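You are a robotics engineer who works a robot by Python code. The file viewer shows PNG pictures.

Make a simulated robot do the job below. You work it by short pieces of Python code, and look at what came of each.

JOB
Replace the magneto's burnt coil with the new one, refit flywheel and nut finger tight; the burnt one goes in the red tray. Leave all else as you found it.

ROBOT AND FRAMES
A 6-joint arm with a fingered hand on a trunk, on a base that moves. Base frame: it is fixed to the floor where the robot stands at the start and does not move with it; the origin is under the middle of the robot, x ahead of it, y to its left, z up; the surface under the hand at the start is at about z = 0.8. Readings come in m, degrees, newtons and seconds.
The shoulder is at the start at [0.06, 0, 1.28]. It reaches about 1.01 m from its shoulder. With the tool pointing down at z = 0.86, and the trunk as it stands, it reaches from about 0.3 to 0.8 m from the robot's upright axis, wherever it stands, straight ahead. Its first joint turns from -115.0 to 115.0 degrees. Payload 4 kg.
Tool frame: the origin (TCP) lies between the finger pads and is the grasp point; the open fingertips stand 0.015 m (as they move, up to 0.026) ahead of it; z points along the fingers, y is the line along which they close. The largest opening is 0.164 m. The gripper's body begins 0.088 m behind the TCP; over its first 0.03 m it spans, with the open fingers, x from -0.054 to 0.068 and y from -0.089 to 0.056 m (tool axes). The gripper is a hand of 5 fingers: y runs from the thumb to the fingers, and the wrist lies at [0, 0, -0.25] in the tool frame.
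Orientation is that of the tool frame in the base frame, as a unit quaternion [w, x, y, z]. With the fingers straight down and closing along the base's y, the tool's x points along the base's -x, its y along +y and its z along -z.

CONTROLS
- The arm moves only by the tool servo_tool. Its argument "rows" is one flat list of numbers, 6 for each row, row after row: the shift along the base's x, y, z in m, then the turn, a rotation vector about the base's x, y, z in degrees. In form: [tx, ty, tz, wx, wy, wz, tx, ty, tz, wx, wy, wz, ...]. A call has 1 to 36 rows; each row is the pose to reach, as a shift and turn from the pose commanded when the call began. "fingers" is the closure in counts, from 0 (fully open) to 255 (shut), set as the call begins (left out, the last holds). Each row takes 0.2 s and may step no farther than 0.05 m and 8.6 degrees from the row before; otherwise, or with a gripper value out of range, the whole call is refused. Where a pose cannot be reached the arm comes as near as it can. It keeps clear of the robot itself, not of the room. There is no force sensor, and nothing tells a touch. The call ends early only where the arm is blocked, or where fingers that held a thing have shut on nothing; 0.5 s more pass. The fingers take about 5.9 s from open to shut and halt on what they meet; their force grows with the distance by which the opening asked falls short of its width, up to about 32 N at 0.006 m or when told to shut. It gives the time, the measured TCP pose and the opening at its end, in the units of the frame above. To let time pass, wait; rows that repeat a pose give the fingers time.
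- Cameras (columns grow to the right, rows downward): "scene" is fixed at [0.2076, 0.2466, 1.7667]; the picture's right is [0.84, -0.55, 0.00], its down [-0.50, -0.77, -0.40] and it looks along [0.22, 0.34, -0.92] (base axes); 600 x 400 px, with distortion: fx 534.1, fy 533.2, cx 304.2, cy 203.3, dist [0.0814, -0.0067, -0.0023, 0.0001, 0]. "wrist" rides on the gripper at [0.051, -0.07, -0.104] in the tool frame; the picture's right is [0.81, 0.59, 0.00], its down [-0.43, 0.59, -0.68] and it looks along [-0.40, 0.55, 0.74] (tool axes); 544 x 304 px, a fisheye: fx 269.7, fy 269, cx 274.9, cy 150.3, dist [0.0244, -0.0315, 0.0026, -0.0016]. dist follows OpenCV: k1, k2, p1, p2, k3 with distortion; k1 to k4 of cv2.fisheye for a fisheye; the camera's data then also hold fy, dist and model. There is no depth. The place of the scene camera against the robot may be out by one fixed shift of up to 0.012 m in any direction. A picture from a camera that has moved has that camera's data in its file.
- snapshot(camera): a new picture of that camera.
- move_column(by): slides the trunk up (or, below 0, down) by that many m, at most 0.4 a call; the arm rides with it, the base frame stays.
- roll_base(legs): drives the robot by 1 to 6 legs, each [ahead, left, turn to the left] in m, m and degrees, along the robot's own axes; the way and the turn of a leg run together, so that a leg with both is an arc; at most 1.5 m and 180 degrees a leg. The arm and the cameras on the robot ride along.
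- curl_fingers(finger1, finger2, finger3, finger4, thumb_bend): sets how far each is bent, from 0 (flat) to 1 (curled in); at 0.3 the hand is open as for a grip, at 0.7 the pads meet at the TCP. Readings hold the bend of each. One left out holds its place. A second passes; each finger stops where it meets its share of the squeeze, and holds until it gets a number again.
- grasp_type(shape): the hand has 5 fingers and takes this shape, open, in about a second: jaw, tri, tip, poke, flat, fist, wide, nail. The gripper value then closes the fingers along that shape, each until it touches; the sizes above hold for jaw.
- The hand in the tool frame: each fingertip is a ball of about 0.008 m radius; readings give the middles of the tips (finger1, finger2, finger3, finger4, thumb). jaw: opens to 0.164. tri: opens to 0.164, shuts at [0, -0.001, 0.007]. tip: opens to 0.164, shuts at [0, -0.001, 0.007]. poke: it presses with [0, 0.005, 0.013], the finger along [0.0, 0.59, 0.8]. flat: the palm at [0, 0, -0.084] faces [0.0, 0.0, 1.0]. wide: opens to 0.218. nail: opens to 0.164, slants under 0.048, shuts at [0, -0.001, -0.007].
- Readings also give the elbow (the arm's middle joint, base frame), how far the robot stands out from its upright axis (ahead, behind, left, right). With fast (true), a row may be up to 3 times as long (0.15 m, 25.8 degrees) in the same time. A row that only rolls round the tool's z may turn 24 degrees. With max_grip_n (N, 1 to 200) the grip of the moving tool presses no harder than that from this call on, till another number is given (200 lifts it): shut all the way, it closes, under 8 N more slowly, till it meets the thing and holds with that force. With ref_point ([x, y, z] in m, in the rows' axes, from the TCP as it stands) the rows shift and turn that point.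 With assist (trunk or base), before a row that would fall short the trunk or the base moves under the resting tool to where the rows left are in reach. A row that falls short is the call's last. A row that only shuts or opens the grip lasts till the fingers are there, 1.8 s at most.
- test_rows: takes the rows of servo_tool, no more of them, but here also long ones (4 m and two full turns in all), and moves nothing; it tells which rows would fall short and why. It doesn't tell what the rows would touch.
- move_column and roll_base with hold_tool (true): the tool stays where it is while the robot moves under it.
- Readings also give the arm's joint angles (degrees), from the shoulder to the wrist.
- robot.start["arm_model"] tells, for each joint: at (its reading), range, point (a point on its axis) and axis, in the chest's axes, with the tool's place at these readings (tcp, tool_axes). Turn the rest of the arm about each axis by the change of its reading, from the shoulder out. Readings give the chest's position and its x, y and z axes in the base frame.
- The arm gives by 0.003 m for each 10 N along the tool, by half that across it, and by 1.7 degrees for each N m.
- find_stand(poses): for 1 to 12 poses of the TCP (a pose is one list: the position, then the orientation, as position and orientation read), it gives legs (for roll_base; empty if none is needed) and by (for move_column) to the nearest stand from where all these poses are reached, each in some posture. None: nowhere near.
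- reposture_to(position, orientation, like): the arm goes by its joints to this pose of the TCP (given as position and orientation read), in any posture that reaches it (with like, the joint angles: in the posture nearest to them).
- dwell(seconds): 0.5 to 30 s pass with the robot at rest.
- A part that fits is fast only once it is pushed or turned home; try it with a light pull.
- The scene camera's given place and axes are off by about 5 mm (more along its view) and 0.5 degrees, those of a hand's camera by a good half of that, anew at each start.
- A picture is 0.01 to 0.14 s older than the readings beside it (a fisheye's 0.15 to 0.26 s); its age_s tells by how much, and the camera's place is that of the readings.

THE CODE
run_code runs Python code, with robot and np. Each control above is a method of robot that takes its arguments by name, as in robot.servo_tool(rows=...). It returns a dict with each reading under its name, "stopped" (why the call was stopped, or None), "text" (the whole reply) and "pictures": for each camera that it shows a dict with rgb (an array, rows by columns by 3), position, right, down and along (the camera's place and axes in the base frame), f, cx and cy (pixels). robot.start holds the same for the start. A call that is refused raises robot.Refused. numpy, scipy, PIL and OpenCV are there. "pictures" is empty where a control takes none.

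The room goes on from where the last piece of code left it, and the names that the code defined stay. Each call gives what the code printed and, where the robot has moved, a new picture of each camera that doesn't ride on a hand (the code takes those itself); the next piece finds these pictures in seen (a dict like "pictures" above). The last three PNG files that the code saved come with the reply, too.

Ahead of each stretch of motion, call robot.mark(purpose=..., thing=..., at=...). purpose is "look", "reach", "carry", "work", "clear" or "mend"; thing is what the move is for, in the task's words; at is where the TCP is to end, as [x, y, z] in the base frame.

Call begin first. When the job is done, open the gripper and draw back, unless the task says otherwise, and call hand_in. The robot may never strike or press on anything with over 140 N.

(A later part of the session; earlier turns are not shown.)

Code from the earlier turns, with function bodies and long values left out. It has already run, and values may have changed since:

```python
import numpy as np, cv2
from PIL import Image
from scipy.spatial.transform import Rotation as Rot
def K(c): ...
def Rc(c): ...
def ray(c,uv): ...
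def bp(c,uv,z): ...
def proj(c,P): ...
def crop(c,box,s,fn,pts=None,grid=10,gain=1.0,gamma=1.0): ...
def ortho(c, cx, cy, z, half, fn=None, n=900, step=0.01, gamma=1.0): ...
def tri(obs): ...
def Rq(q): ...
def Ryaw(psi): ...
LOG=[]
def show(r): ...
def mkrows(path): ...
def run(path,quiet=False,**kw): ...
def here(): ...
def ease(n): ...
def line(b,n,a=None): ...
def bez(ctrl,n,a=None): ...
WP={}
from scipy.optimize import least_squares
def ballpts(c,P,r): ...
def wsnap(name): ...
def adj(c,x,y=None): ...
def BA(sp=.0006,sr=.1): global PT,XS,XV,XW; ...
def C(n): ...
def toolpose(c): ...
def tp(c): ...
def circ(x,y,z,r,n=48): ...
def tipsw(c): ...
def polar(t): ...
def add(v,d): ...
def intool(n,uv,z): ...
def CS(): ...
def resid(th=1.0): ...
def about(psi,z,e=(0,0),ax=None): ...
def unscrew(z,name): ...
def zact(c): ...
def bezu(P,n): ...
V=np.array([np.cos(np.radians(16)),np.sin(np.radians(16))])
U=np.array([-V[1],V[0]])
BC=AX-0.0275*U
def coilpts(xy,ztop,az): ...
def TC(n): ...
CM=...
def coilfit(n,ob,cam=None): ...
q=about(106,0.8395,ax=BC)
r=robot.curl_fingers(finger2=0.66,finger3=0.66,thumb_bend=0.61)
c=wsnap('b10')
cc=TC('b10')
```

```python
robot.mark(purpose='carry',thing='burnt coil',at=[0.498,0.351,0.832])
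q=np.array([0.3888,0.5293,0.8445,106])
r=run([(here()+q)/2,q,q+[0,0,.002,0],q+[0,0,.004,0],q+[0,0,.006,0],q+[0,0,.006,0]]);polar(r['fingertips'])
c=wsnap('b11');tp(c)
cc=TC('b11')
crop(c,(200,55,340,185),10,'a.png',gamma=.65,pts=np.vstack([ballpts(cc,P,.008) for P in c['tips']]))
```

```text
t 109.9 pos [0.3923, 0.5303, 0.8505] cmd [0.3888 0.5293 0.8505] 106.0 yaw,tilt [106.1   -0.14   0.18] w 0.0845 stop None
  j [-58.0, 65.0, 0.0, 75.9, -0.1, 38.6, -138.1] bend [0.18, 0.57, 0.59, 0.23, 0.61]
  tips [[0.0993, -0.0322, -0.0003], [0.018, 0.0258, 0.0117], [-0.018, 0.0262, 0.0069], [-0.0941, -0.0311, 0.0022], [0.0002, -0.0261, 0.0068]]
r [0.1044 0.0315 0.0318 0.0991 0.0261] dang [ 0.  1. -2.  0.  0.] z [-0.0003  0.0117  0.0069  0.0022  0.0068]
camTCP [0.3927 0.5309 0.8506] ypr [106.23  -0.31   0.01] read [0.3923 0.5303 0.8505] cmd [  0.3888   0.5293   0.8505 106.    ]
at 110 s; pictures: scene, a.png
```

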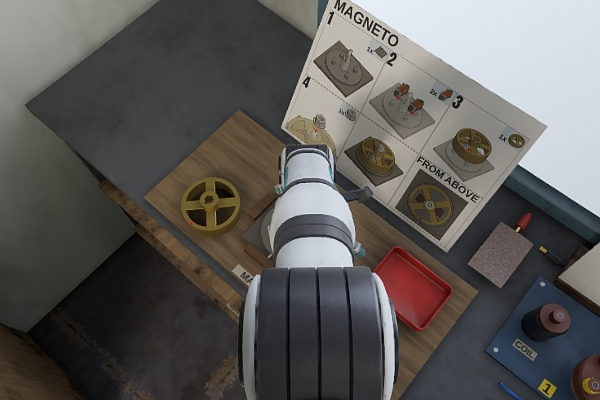

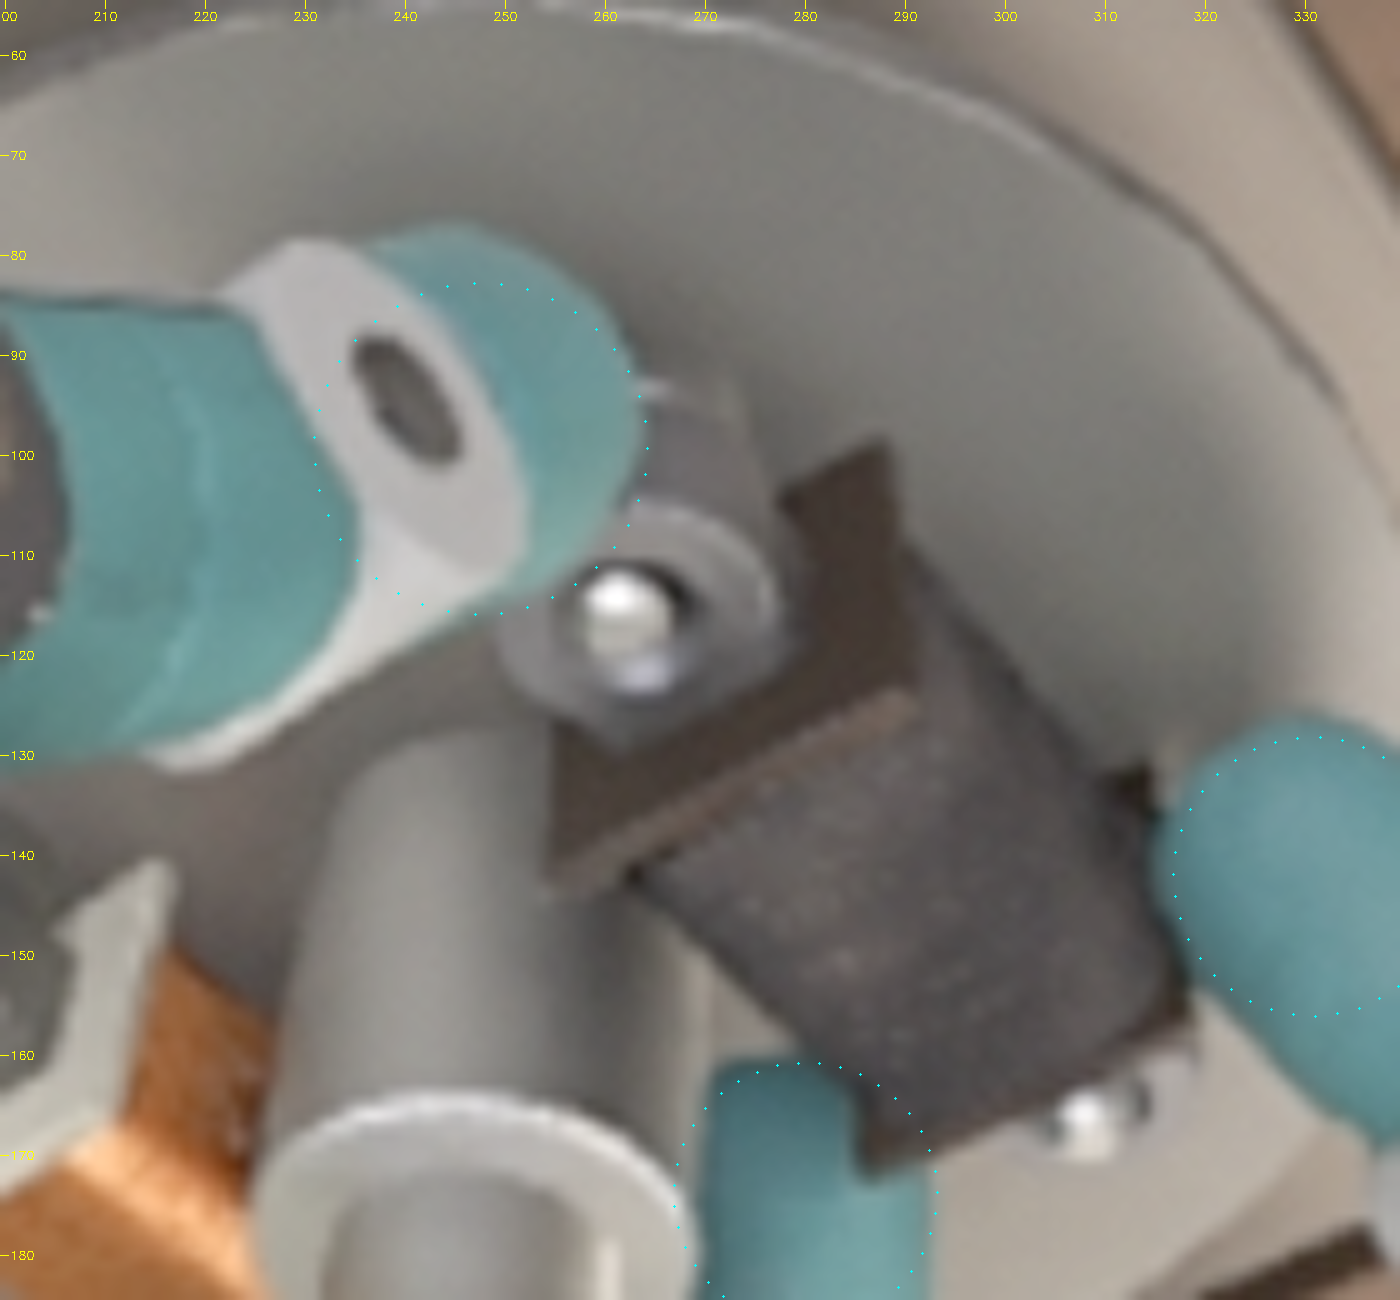

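```python
coilfit('b8',{'hn':(246,103),'hf':(299,158),'ntl':(237.7,131.5),'ntr':(274,111),'nbr':(275.3,86),'ftl':(273.3,164.3),'fbr':(305.7,122)})
coilfit('b10',{'hn':(257.5,112.5),'hf':(307.5,165),'ntl':(250,141),'ntr':(286,119),'nbr':(283.7,95),'ftl':(284,172.5),'fbr':(312,130.5)})
coilfit('b11',{'hn':(263.3,117.3),'hf':(309,165),'ntl':(254.5,143.5),'ntr':(290.5,124.5),'nbr':(287.5,98.5),'ftl':(286.7,172.3),'fbr':(313.5,131.3),'ftr':(318,157)})
crop(c,(0,0,544,304),3,'c.png',pts=proj(C('b11'),list(PT.values())),grid=20)
print(LOG[-1]['text'])
```

```text
b8 centre [-0.0004 -0.0035  0.0097] rot [-0.3  2.6 -0.7] rms 0.37 ears [[-0.0007 -0.0261  0.0098]
 [-0.0001  0.0191  0.0096]]
b10 centre [0.0003 0.0041 0.0094] rot [-0.8 -2.3 -0.7] rms 0.38 ears [[ 0.     -0.0185  0.0096]
 [ 0.0006  0.0267  0.0091]]
b11 centre [-0.001   0.0091  0.0135] rot [2.3 0.  0.4] rms 0.55 ears [[-0.0008 -0.0135  0.0126]
 [-0.0011  0.0317  0.0144]]
time_s: 109.9
position: [0.3923, 0.5303, 0.8505]
orientation: [-0.002, 0.799, -0.601, 0.0]
width: 0.0845
shape: fingers
bend: [0.18, 0.57, 0.59, 0.23, 0.61]
fingertips: [[0.0993, -0.0322, -0.0003], [0.018, 0.0258, 0.0117], [-0.018, 0.0262, 0.0069], [-0.0941, -0.0311, 0.0022], [0.0002, -0.0261, 0.0068]]
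joint angles: [-58.0, 65.0, 0.0, 75.9, -0.1, 38.6, -138.1]
elbow: [0.2371, 0.2858, 1.393]
joints allow a turn about the tool's z of: [310.0, -30.0]
trunk travel left (down, up): [-0.808, 0.182]
robot x, y, heading: [0.0001, 0.0033, -0.0]
stands out: [0.502, 0.308, 0.641, 0.308]
chest position: [0.0037, 0.0044, 1.2791]
chest axes: [[1.0, -0.0001, -0.0022], [0.0001, 1.0, -0.0038], [0.0022, 0.0038, 1.0]]
at 110 s; pictures: c.png
```

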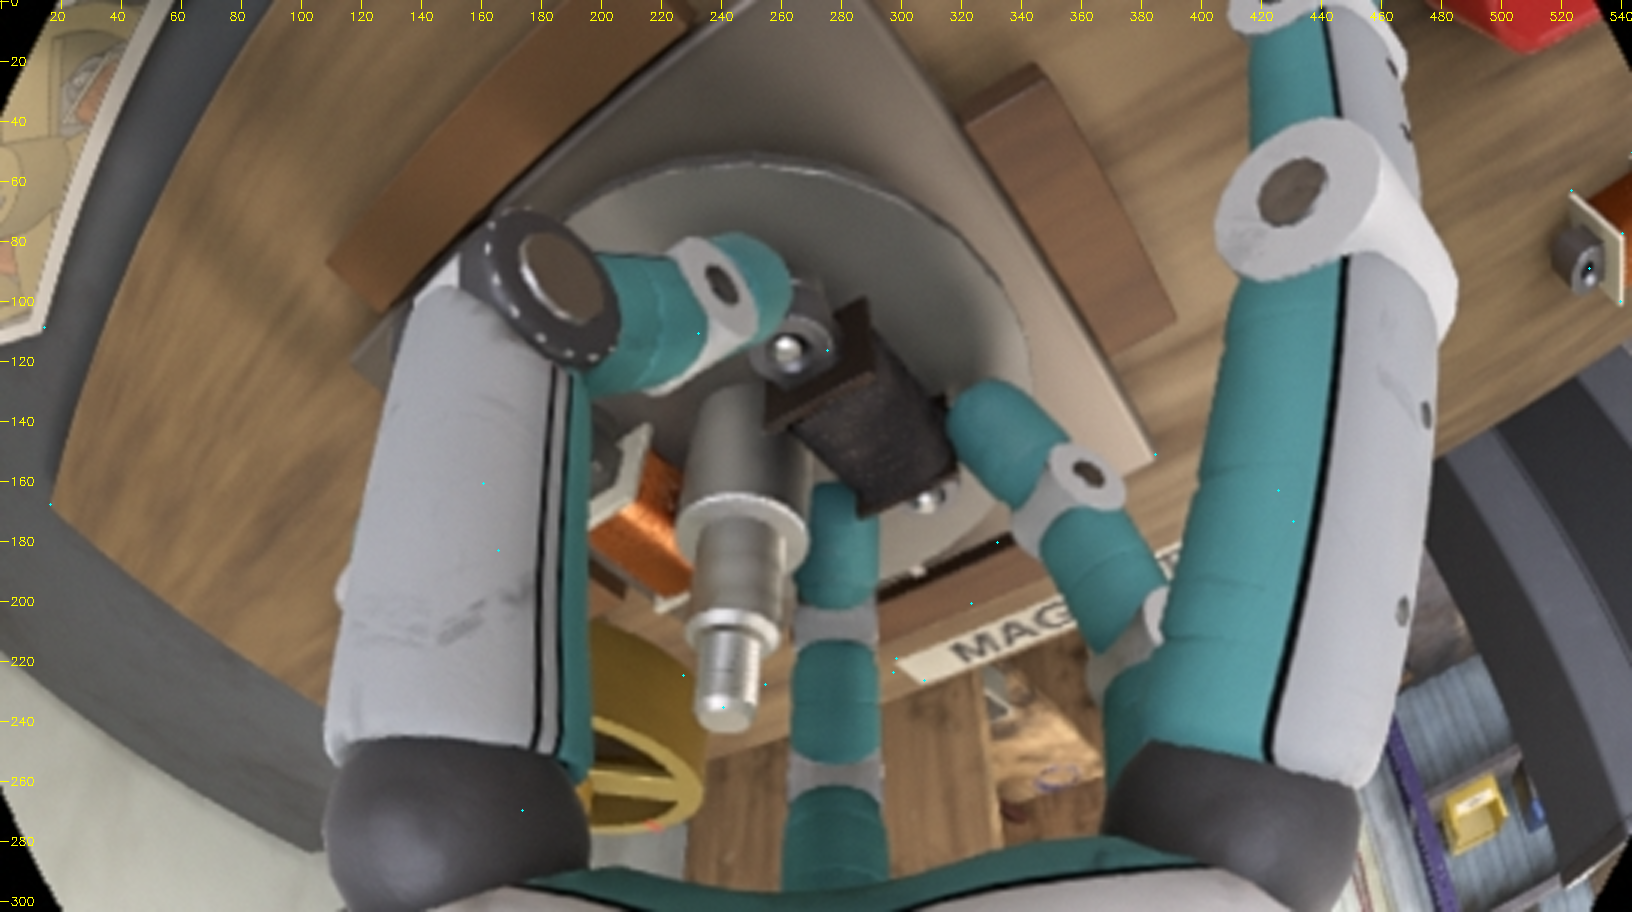

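```python
robot.mark(purpose='mend',thing='burnt coil',at=[0.382,0.5275,0.839])
h=here()
q1=about(106,0.839,ax=BC+0.0015*V+0.0005*U);q2=about(106,0.8385,ax=BC-0.003*V+0.0005*U)
r=run([h+[0,0,-.002,0],h+[0,0,-.003,0]]+line(q1,4,a=h+[0,0,-.003,0])+[q1,(q1+q2)/2,q2,q2],fingers=160,max_grip_n=30);polar(r['fingertips']);print(r['shape'])
c=wsnap('b12');tp(c)
cc=TC('b12')
crop(c,(200,55,340,185),10,'a.png',gamma=.65,pts=np.vstack([ballpts(cc,P,.008) for P in c['tips']]))
```

```text
t 112.3 pos [0.3812, 0.5271, 0.8432] cmd [0.3818 0.527  0.8385] 106.0 yaw,tilt [106.1   0.   -0. ] w 0.0618 stop None
  j [-58.5, 65.5, 0.0, 77.0, -0.1, 37.3, -137.5] bend [0.0, 0.54, 0.55, 0.0, 0.55]
  tips [[0.1121, -0.0362, -0.0102], [0.0228, 0.033, 0.0075], [-0.0237, 0.031, 0.0069], [-0.1125, -0.0371, -0.0112], [0.0002, -0.041, 0.0067]]
r [0.1178 0.0401 0.039  0.1185 0.041 ] dang [0. 1. 1. 0. 0.] z [-0.0102  0.0075  0.0069 -0.0112  0.0067]
tri
camTCP [0.3809 0.5263 0.8418] ypr [106.21  -0.27  -0.23] read [0.3812 0.5271 0.8432] cmd [  0.3818   0.527    0.8385 106.    ]
at 112 s; pictures: scene, a.png
```

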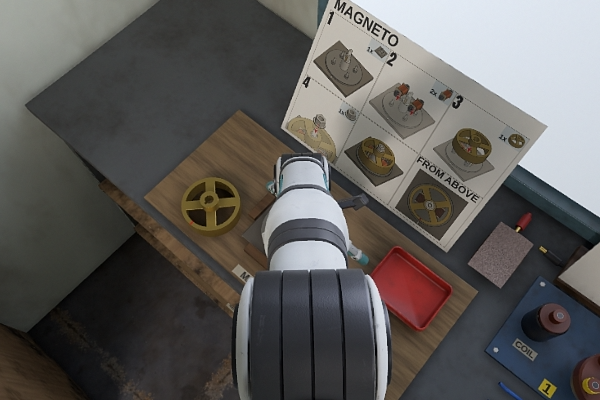

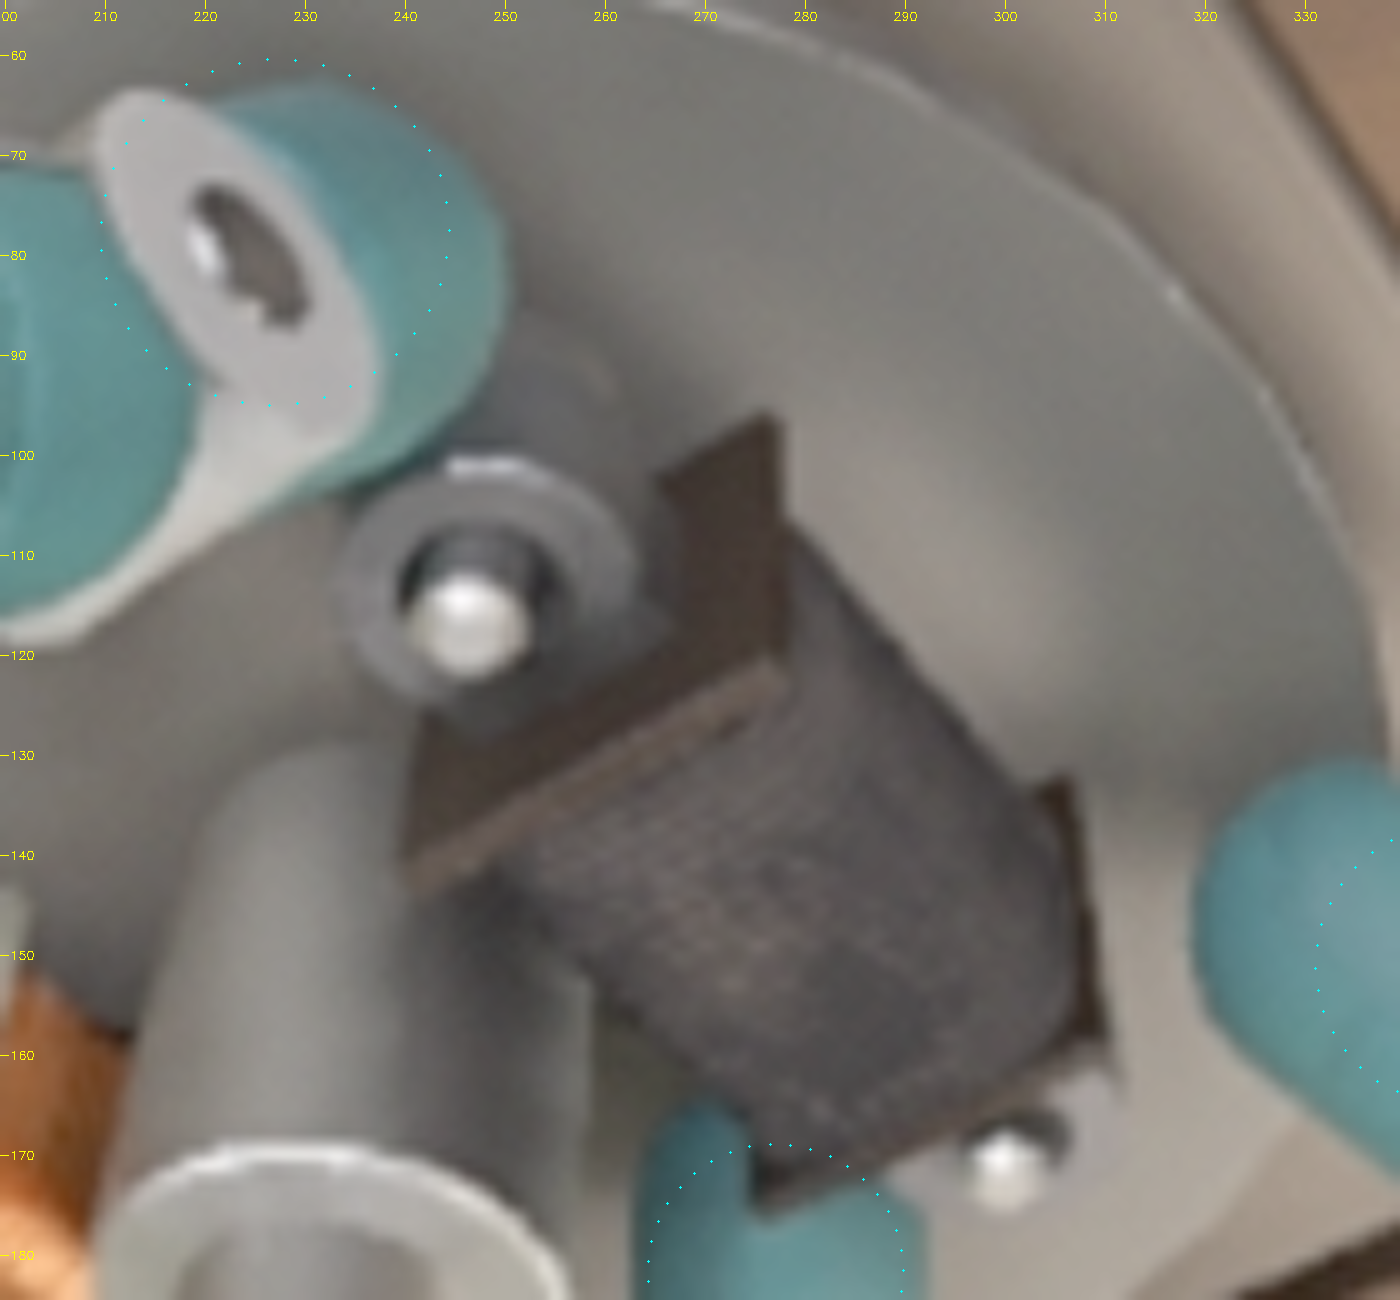

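```python
c=wsnap('b13');tp(c);polar(c['tips'])
cc=TC('b13')
crop(c,(200,55,340,185),10,'a.png',gamma=.65,pts=np.vstack([ballpts(cc,P,.008) for P in c['tips']]))
coilfit('b12',{'hn':(248,113),'hf':(300.5,168.5),'ntl':(240,143.3),'ntr':(277.3,122),'nbr':(276.3,96.3),'ftl':(275.3,176),'fbr':(306.3,132),'ftr':(310.3,159)})
```

```text
camTCP [0.3809 0.5263 0.8418] ypr [106.21  -0.27  -0.23] read [0.3812 0.5271 0.8432] cmd [  0.3818   0.527    0.8385 106.    ]
r [0.1178 0.0401 0.039  0.1185 0.041 ] dang [0. 1. 1. 0. 0.] z [-0.0102  0.0075  0.0069 -0.0112  0.0067]
b12 centre [-0.0015 -0.0006  0.0042] rot [-0.5 -0.7  0.2] rms 0.34 ears [[-0.0014 -0.0232  0.0044]
 [-0.0016  0.022   0.0041]]
at 112 s; pictures: a.png
```

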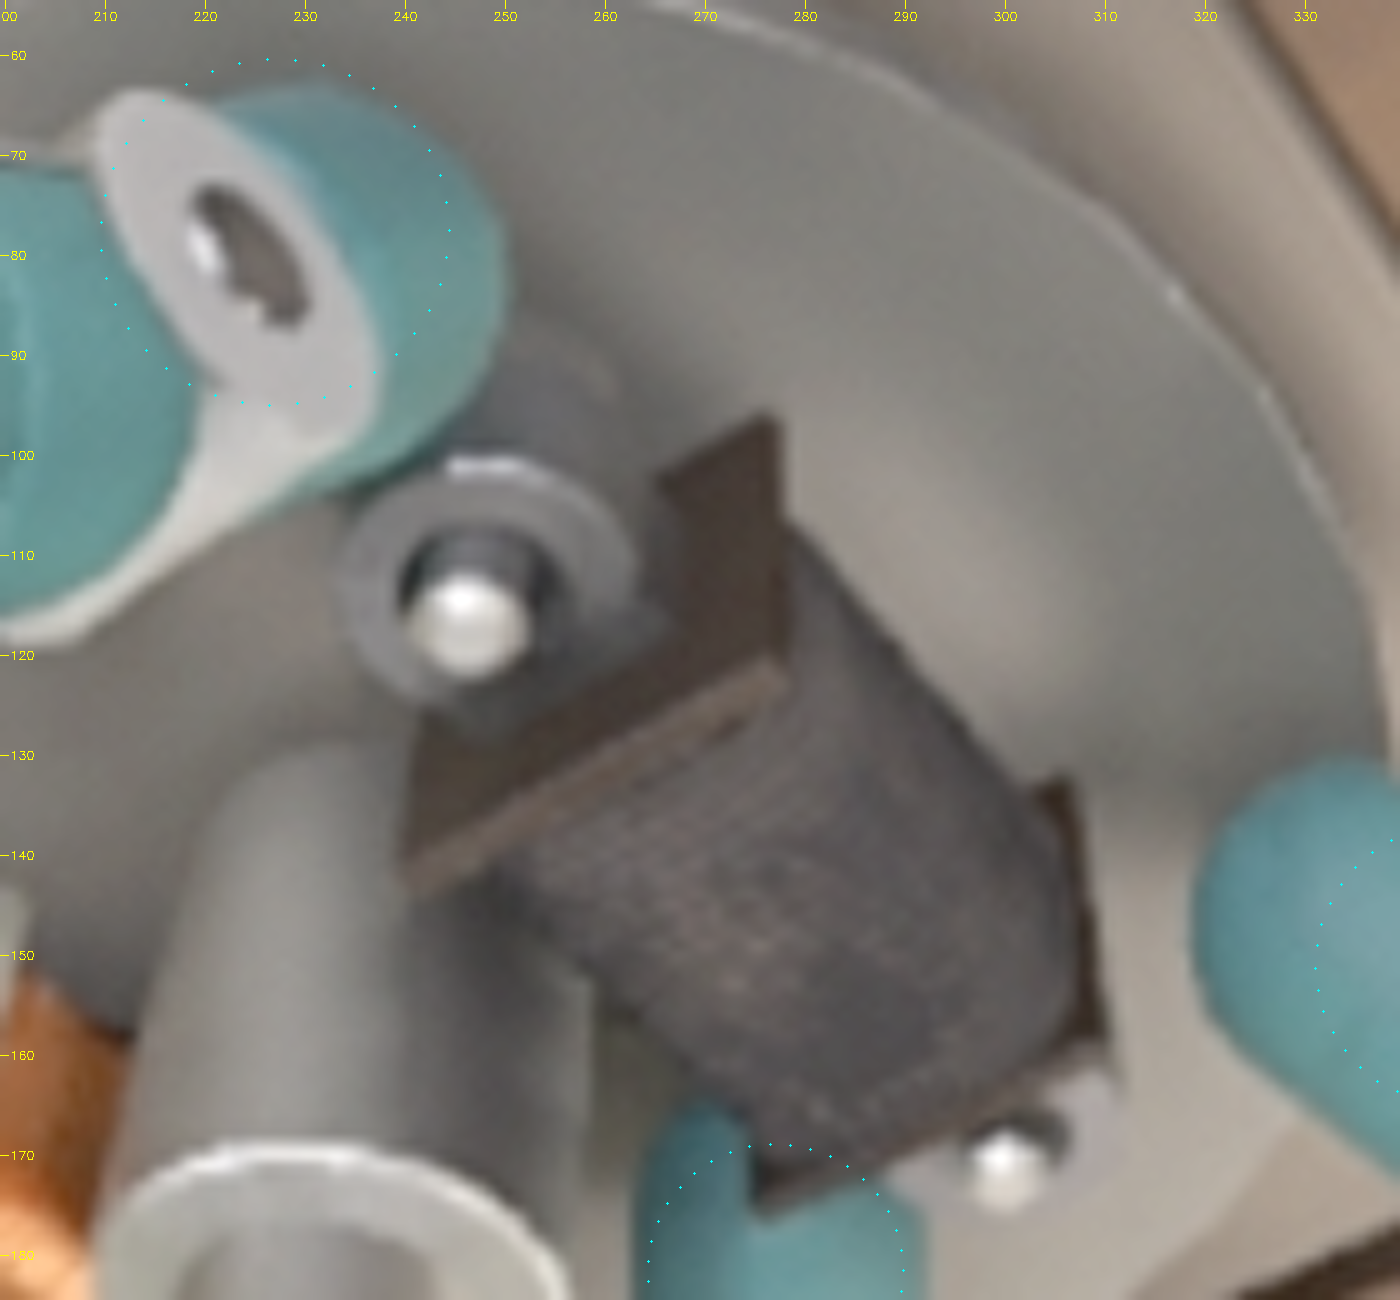

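```python
def look(name,box=(200,55,340,185),dw=True):
    if dw: r=robot.dwell(seconds=0.5);LOG.append(r)
    c=wsnap(name);tp(c);polar(c['tips']);cc=TC(name)
    crop(c,box,10,'a.png',gamma=.65,pts=np.vstack([ballpts(cc,P,.008) for P in c['tips']]));return c
c=look('b14')
```

```text
camTCP [0.3811 0.5263 0.8417] ypr [106.17  -0.15  -0.19] read [0.3814 0.5272 0.8431] cmd [  0.3818   0.527    0.8385 106.    ]
r [0.119  0.04   0.0386 0.1185 0.0395] dang [ 0. -0. -0.  0. -1.] z [-0.0107  0.0066  0.0069 -0.0112  0.0066]
at 113 s; pictures: scene, a.png
```

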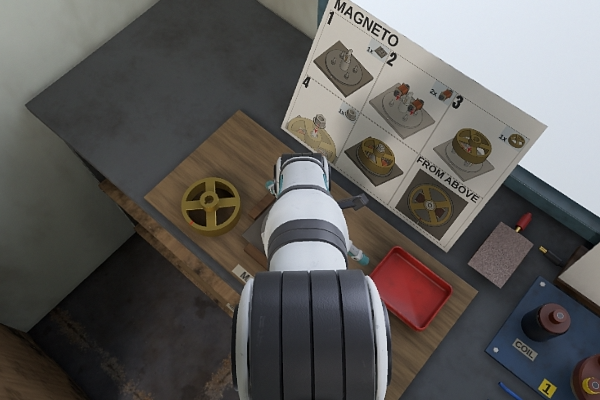

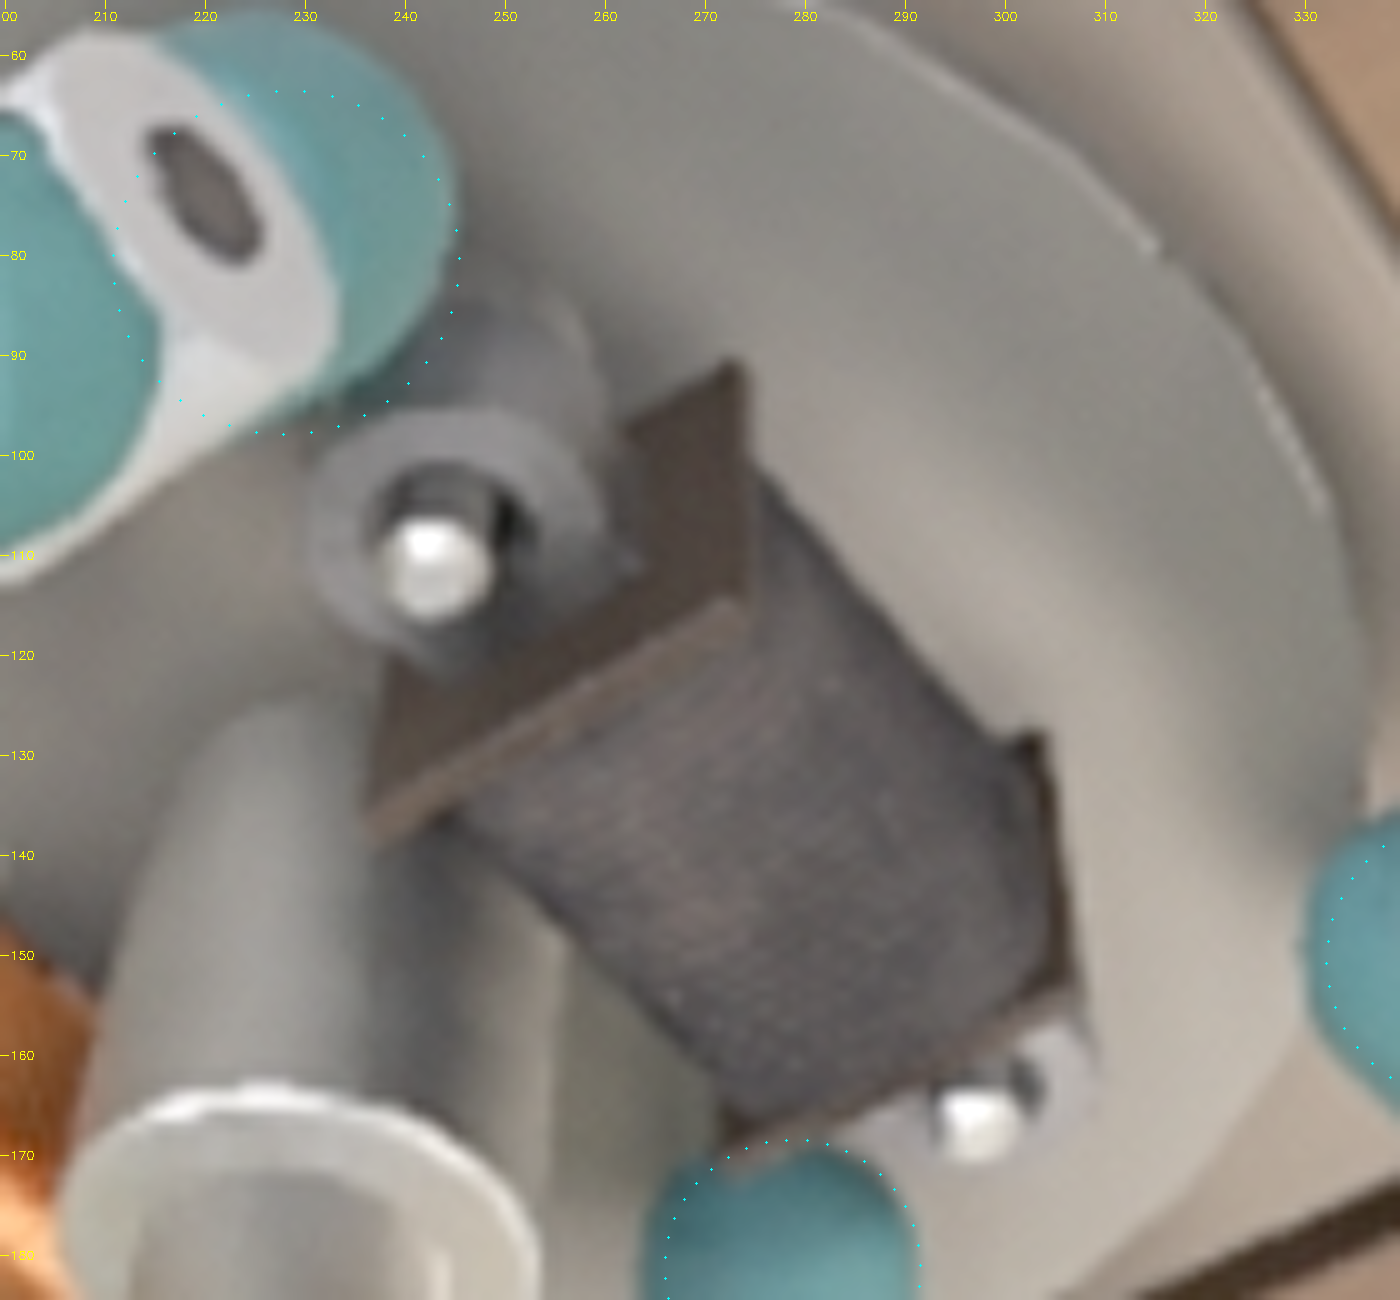

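```python
r=robot.curl_fingers(finger2=0.68,finger3=0.68);LOG.append(r);show(r)
c=look('b15',dw=False)
```

```text
t 114.0 pos [0.3796, 0.5255, 0.8441] cmd [0.3818 0.527  0.8385] 106.0 yaw,tilt [106.01   0.57  -0.57] w 0.0992 stop None
  j [-58.5, 65.7, 0.0, 76.3, 0.2, 38.6, -137.7] bend [0.0, 0.63, 0.59, 0.0, 0.55]
  tips [[0.1132, -0.0367, -0.0107], [0.0122, 0.0178, 0.0089], [-0.0177, 0.0235, 0.0086], [-0.1125, -0.0371, -0.0112], [0.0001, -0.042, 0.0076]]
camTCP [0.3802 0.5253 0.8432] ypr [106.17   0.29  -0.77] read [0.3796 0.5255 0.8441] cmd [  0.3818   0.527    0.8385 106.    ]
r [0.119  0.0216 0.0294 0.1185 0.042 ] dang [0. 2. 1. 0. 0.] z [-0.0107  0.0089  0.0086 -0.0112  0.0076]
at 114 s; pictures: scene, a.png
```

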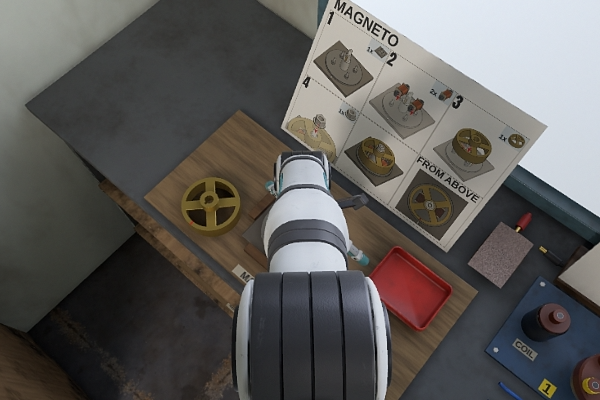

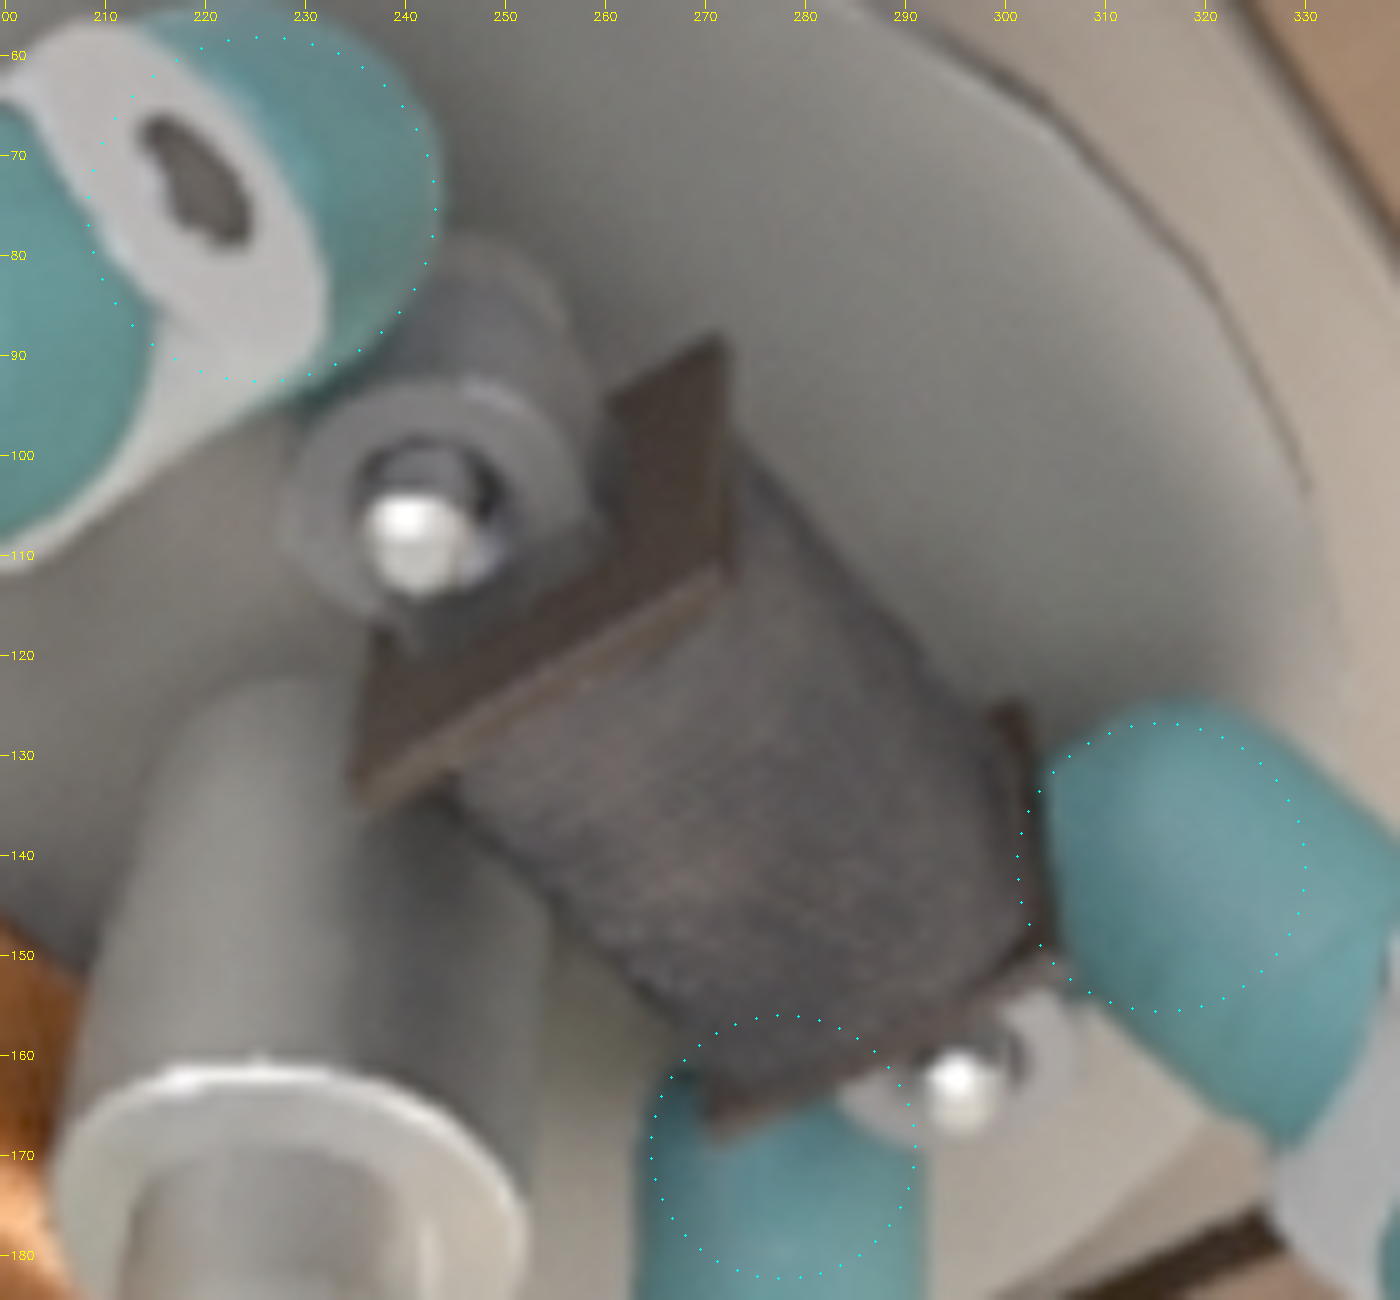

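```python
robot.mark(purpose='carry',thing='burnt coil',at=[0.498,0.351,0.832])
q=np.array([0.3803,0.5262,0.8445,106])
r=run([(here()+q)/2,q]+[q+[0,0,dz,0] for dz in(.002,.004,.006,.008,.010,.010,.010)])
c=look('b16',dw=False)
```

```text
t 115.9 pos [0.3798, 0.5238, 0.8555] cmd [0.3803 0.5262 0.8545] 106.0 yaw,tilt [106.01   0.14  -0.18] w 0.0992 stop None
  j [-58.6, 63.5, 0.0, 78.7, 0.1, 37.9, -137.5] bend [0.0, 0.62, 0.59, 0.0, 0.54]
  tips [[0.1132, -0.0367, -0.0107], [0.0125, 0.0143, 0.0125], [-0.0175, 0.0224, 0.0088], [-0.1125, -0.0371, -0.0112], [-0.0005, -0.0421, 0.0067]]
camTCP [0.3789 0.5241 0.8545] ypr [106.13   0.1   -0.43] read [0.3798 0.5238 0.8555] cmd [  0.3803   0.5262   0.8545 106.    ]
r [0.119  0.019  0.0284 0.1185 0.0421] dang [ 0. -5.  2.  0. -1.] z [-0.0107  0.0125  0.0088 -0.0112  0.0067]
at 116 s; pictures: scene, a.png
```

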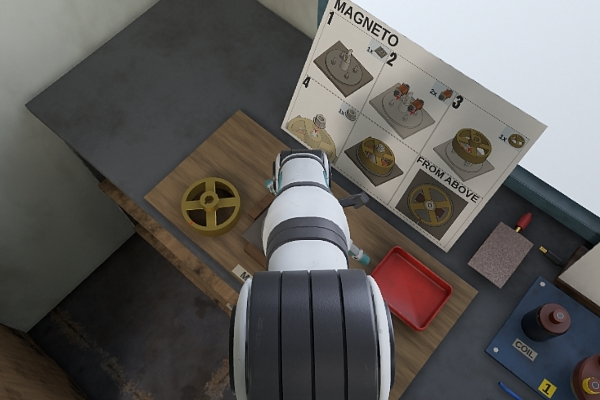

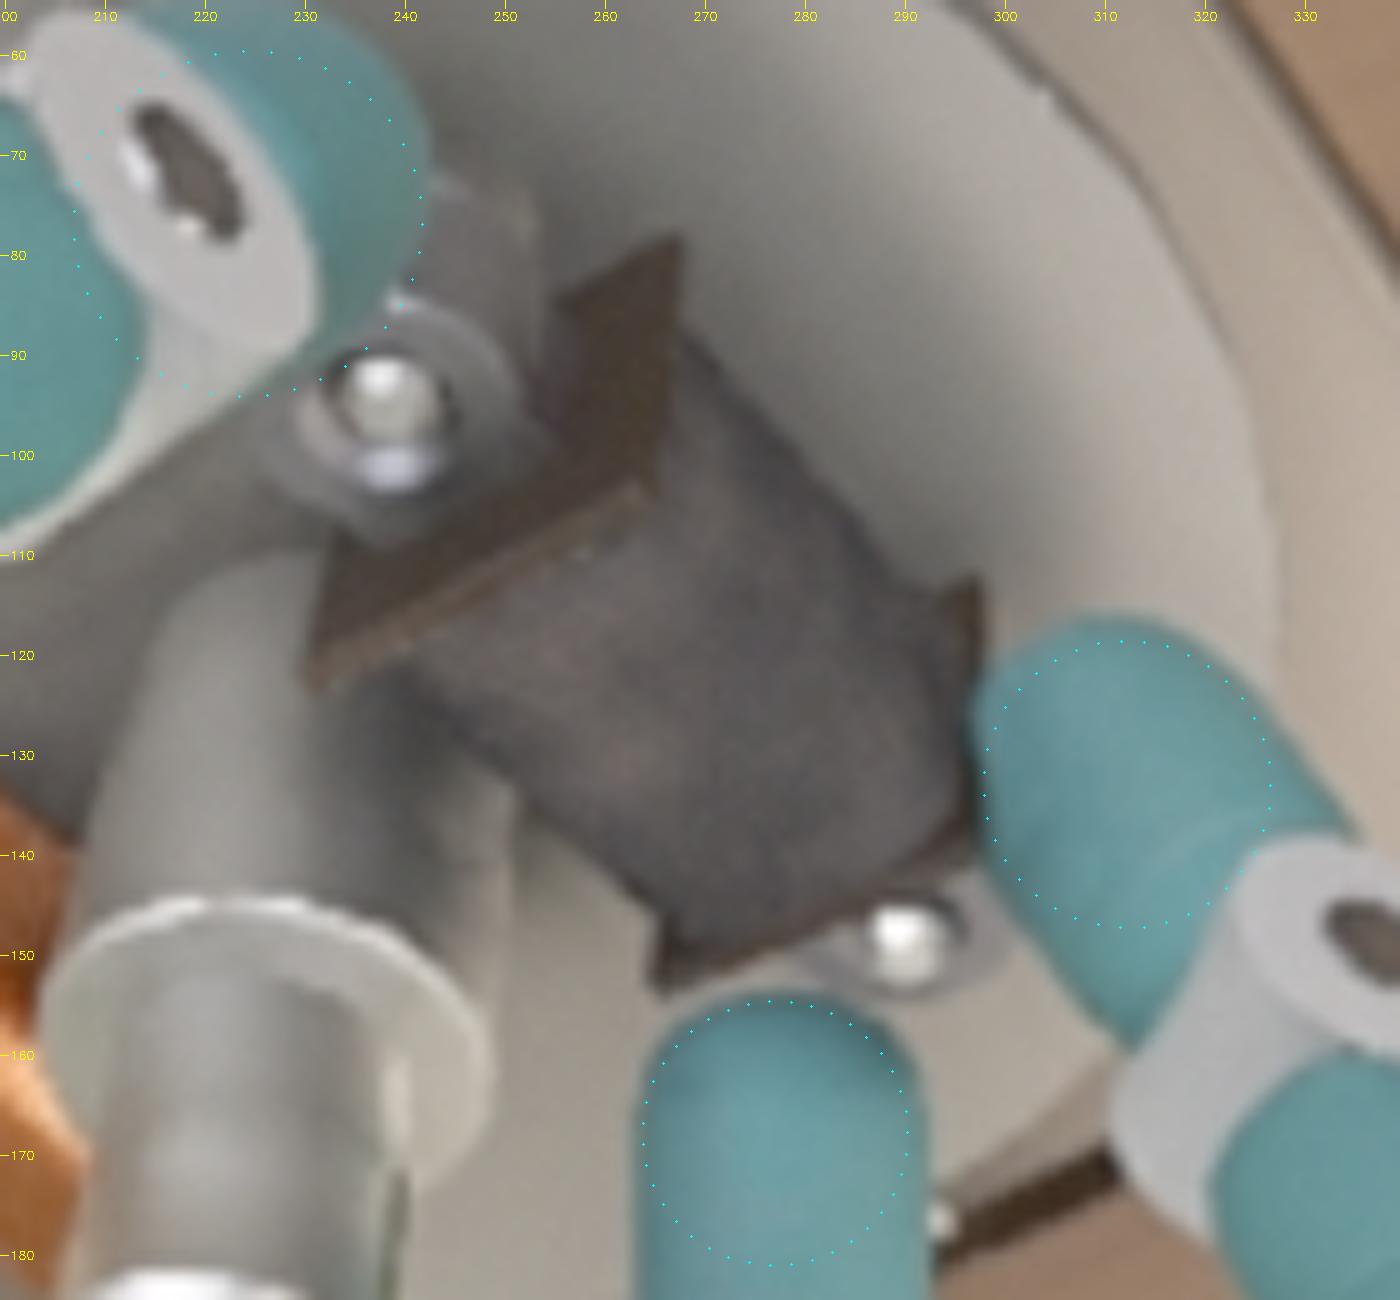

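```python
robot.mark(purpose='mend',thing='burnt coil',at=[0.3834,0.5286,0.8435])
h=here();q=np.array([0.3838,0.5286,0.8435,106])
r=run([h],fingers=148,quiet=True);polar(r['fingertips']);print(r['time_s'])
r=run(line(q,4))
c=look('b17')
```

```text
r [0.119  0.042  0.0422 0.1185 0.0522] dang [ 0.  0. -1.  0.  0.] z [-0.0107  0.0068  0.0067 -0.0112  0.0068]
117.6
t 118.8 pos [0.3828, 0.5298, 0.8452] cmd [0.3838 0.5286 0.8435] 106.0 yaw,tilt [106.01   0.07  -0.09] w 0.068 stop None
  j [-58.4, 65.5, 0.0, 76.3, 0.1, 38.1, -137.6] bend [0.0, 0.53, 0.53, 0.0, 0.53]
  tips [[0.1132, -0.0367, -0.0107], [0.025, 0.0336, 0.0067], [-0.0244, 0.0344, 0.0067], [-0.1125, -0.0371, -0.0112], [-0.0005, -0.0436, 0.0068]]
camTCP [0.3827 0.5283 0.8434] ypr [106.13  -0.06  -0.35] read [0.3825 0.5297 0.8452] cmd [  0.3838   0.5286   0.8435 106.    ]
r [0.119  0.0419 0.0422 0.1185 0.0436] dang [ 0. -1. -1.  0. -1.] z [-0.0107  0.0067  0.0067 -0.0112  0.0068]
at 119 s; pictures: scene, a.png
```

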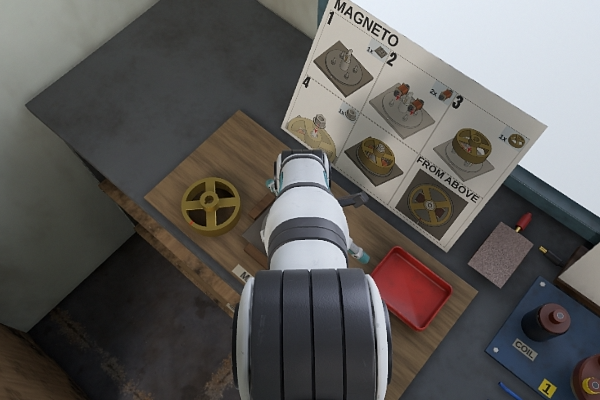

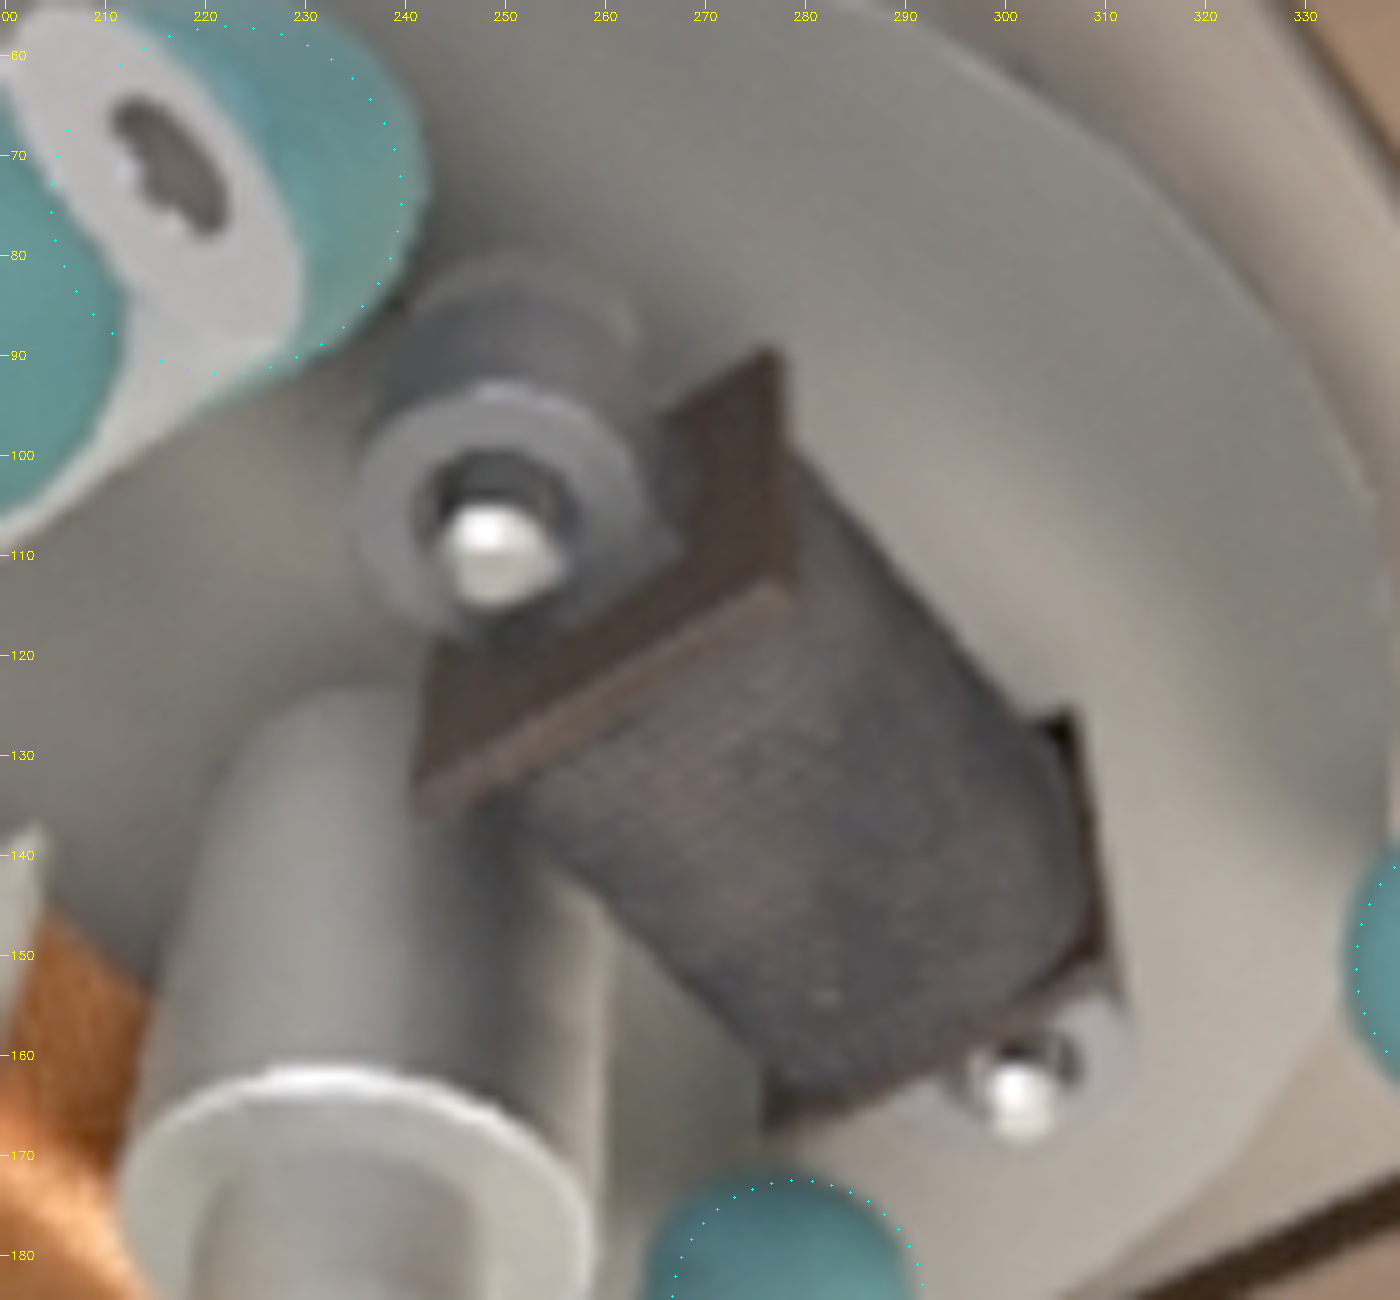

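```python
coilfit('b17',{'hn':(249.5,106),'hf':(301,161.5),'ntl':(241.3,135.3),'ntr':(278,114),'nbr':(276.5,89.5),'ftl':(276,168.7),'fbr':(306.3,125.3),'ftr':(310.7,151)})
robot.mark(purpose='reach',thing='burnt coil',at=[0.3834,0.5286,0.8435])
r=run([here()],fingers=235,max_grip_n=3,quiet=True);polar(r['fingertips']);print(r['time_s'])
c=look('b18',dw=False)
```

```text
b17 centre [-0.0003 -0.0017  0.0082] rot [-0.2 -1.2  0.1] rms 0.41 ears [[-0.0002 -0.0243  0.0083]
 [-0.0003  0.0209  0.0081]]
r [0.1125 0.0246 0.0255 0.1131 0.0362] dang [-0. -0.  1.  0. -0.] z [-0.0067  0.0068  0.0069 -0.0063  0.0065]
120.8
camTCP [0.3831 0.528  0.8431] ypr [106.15  -0.07  -0.37] read [0.3829 0.5295 0.8449] cmd [  0.3838   0.5286   0.8435 106.    ]
r [0.1125 0.0246 0.0255 0.1131 0.0362] dang [-0. -0.  1.  0. -0.] z [-0.0067  0.0068  0.0069 -0.0063  0.0065]
at 121 s; pictures: scene, a.png
```

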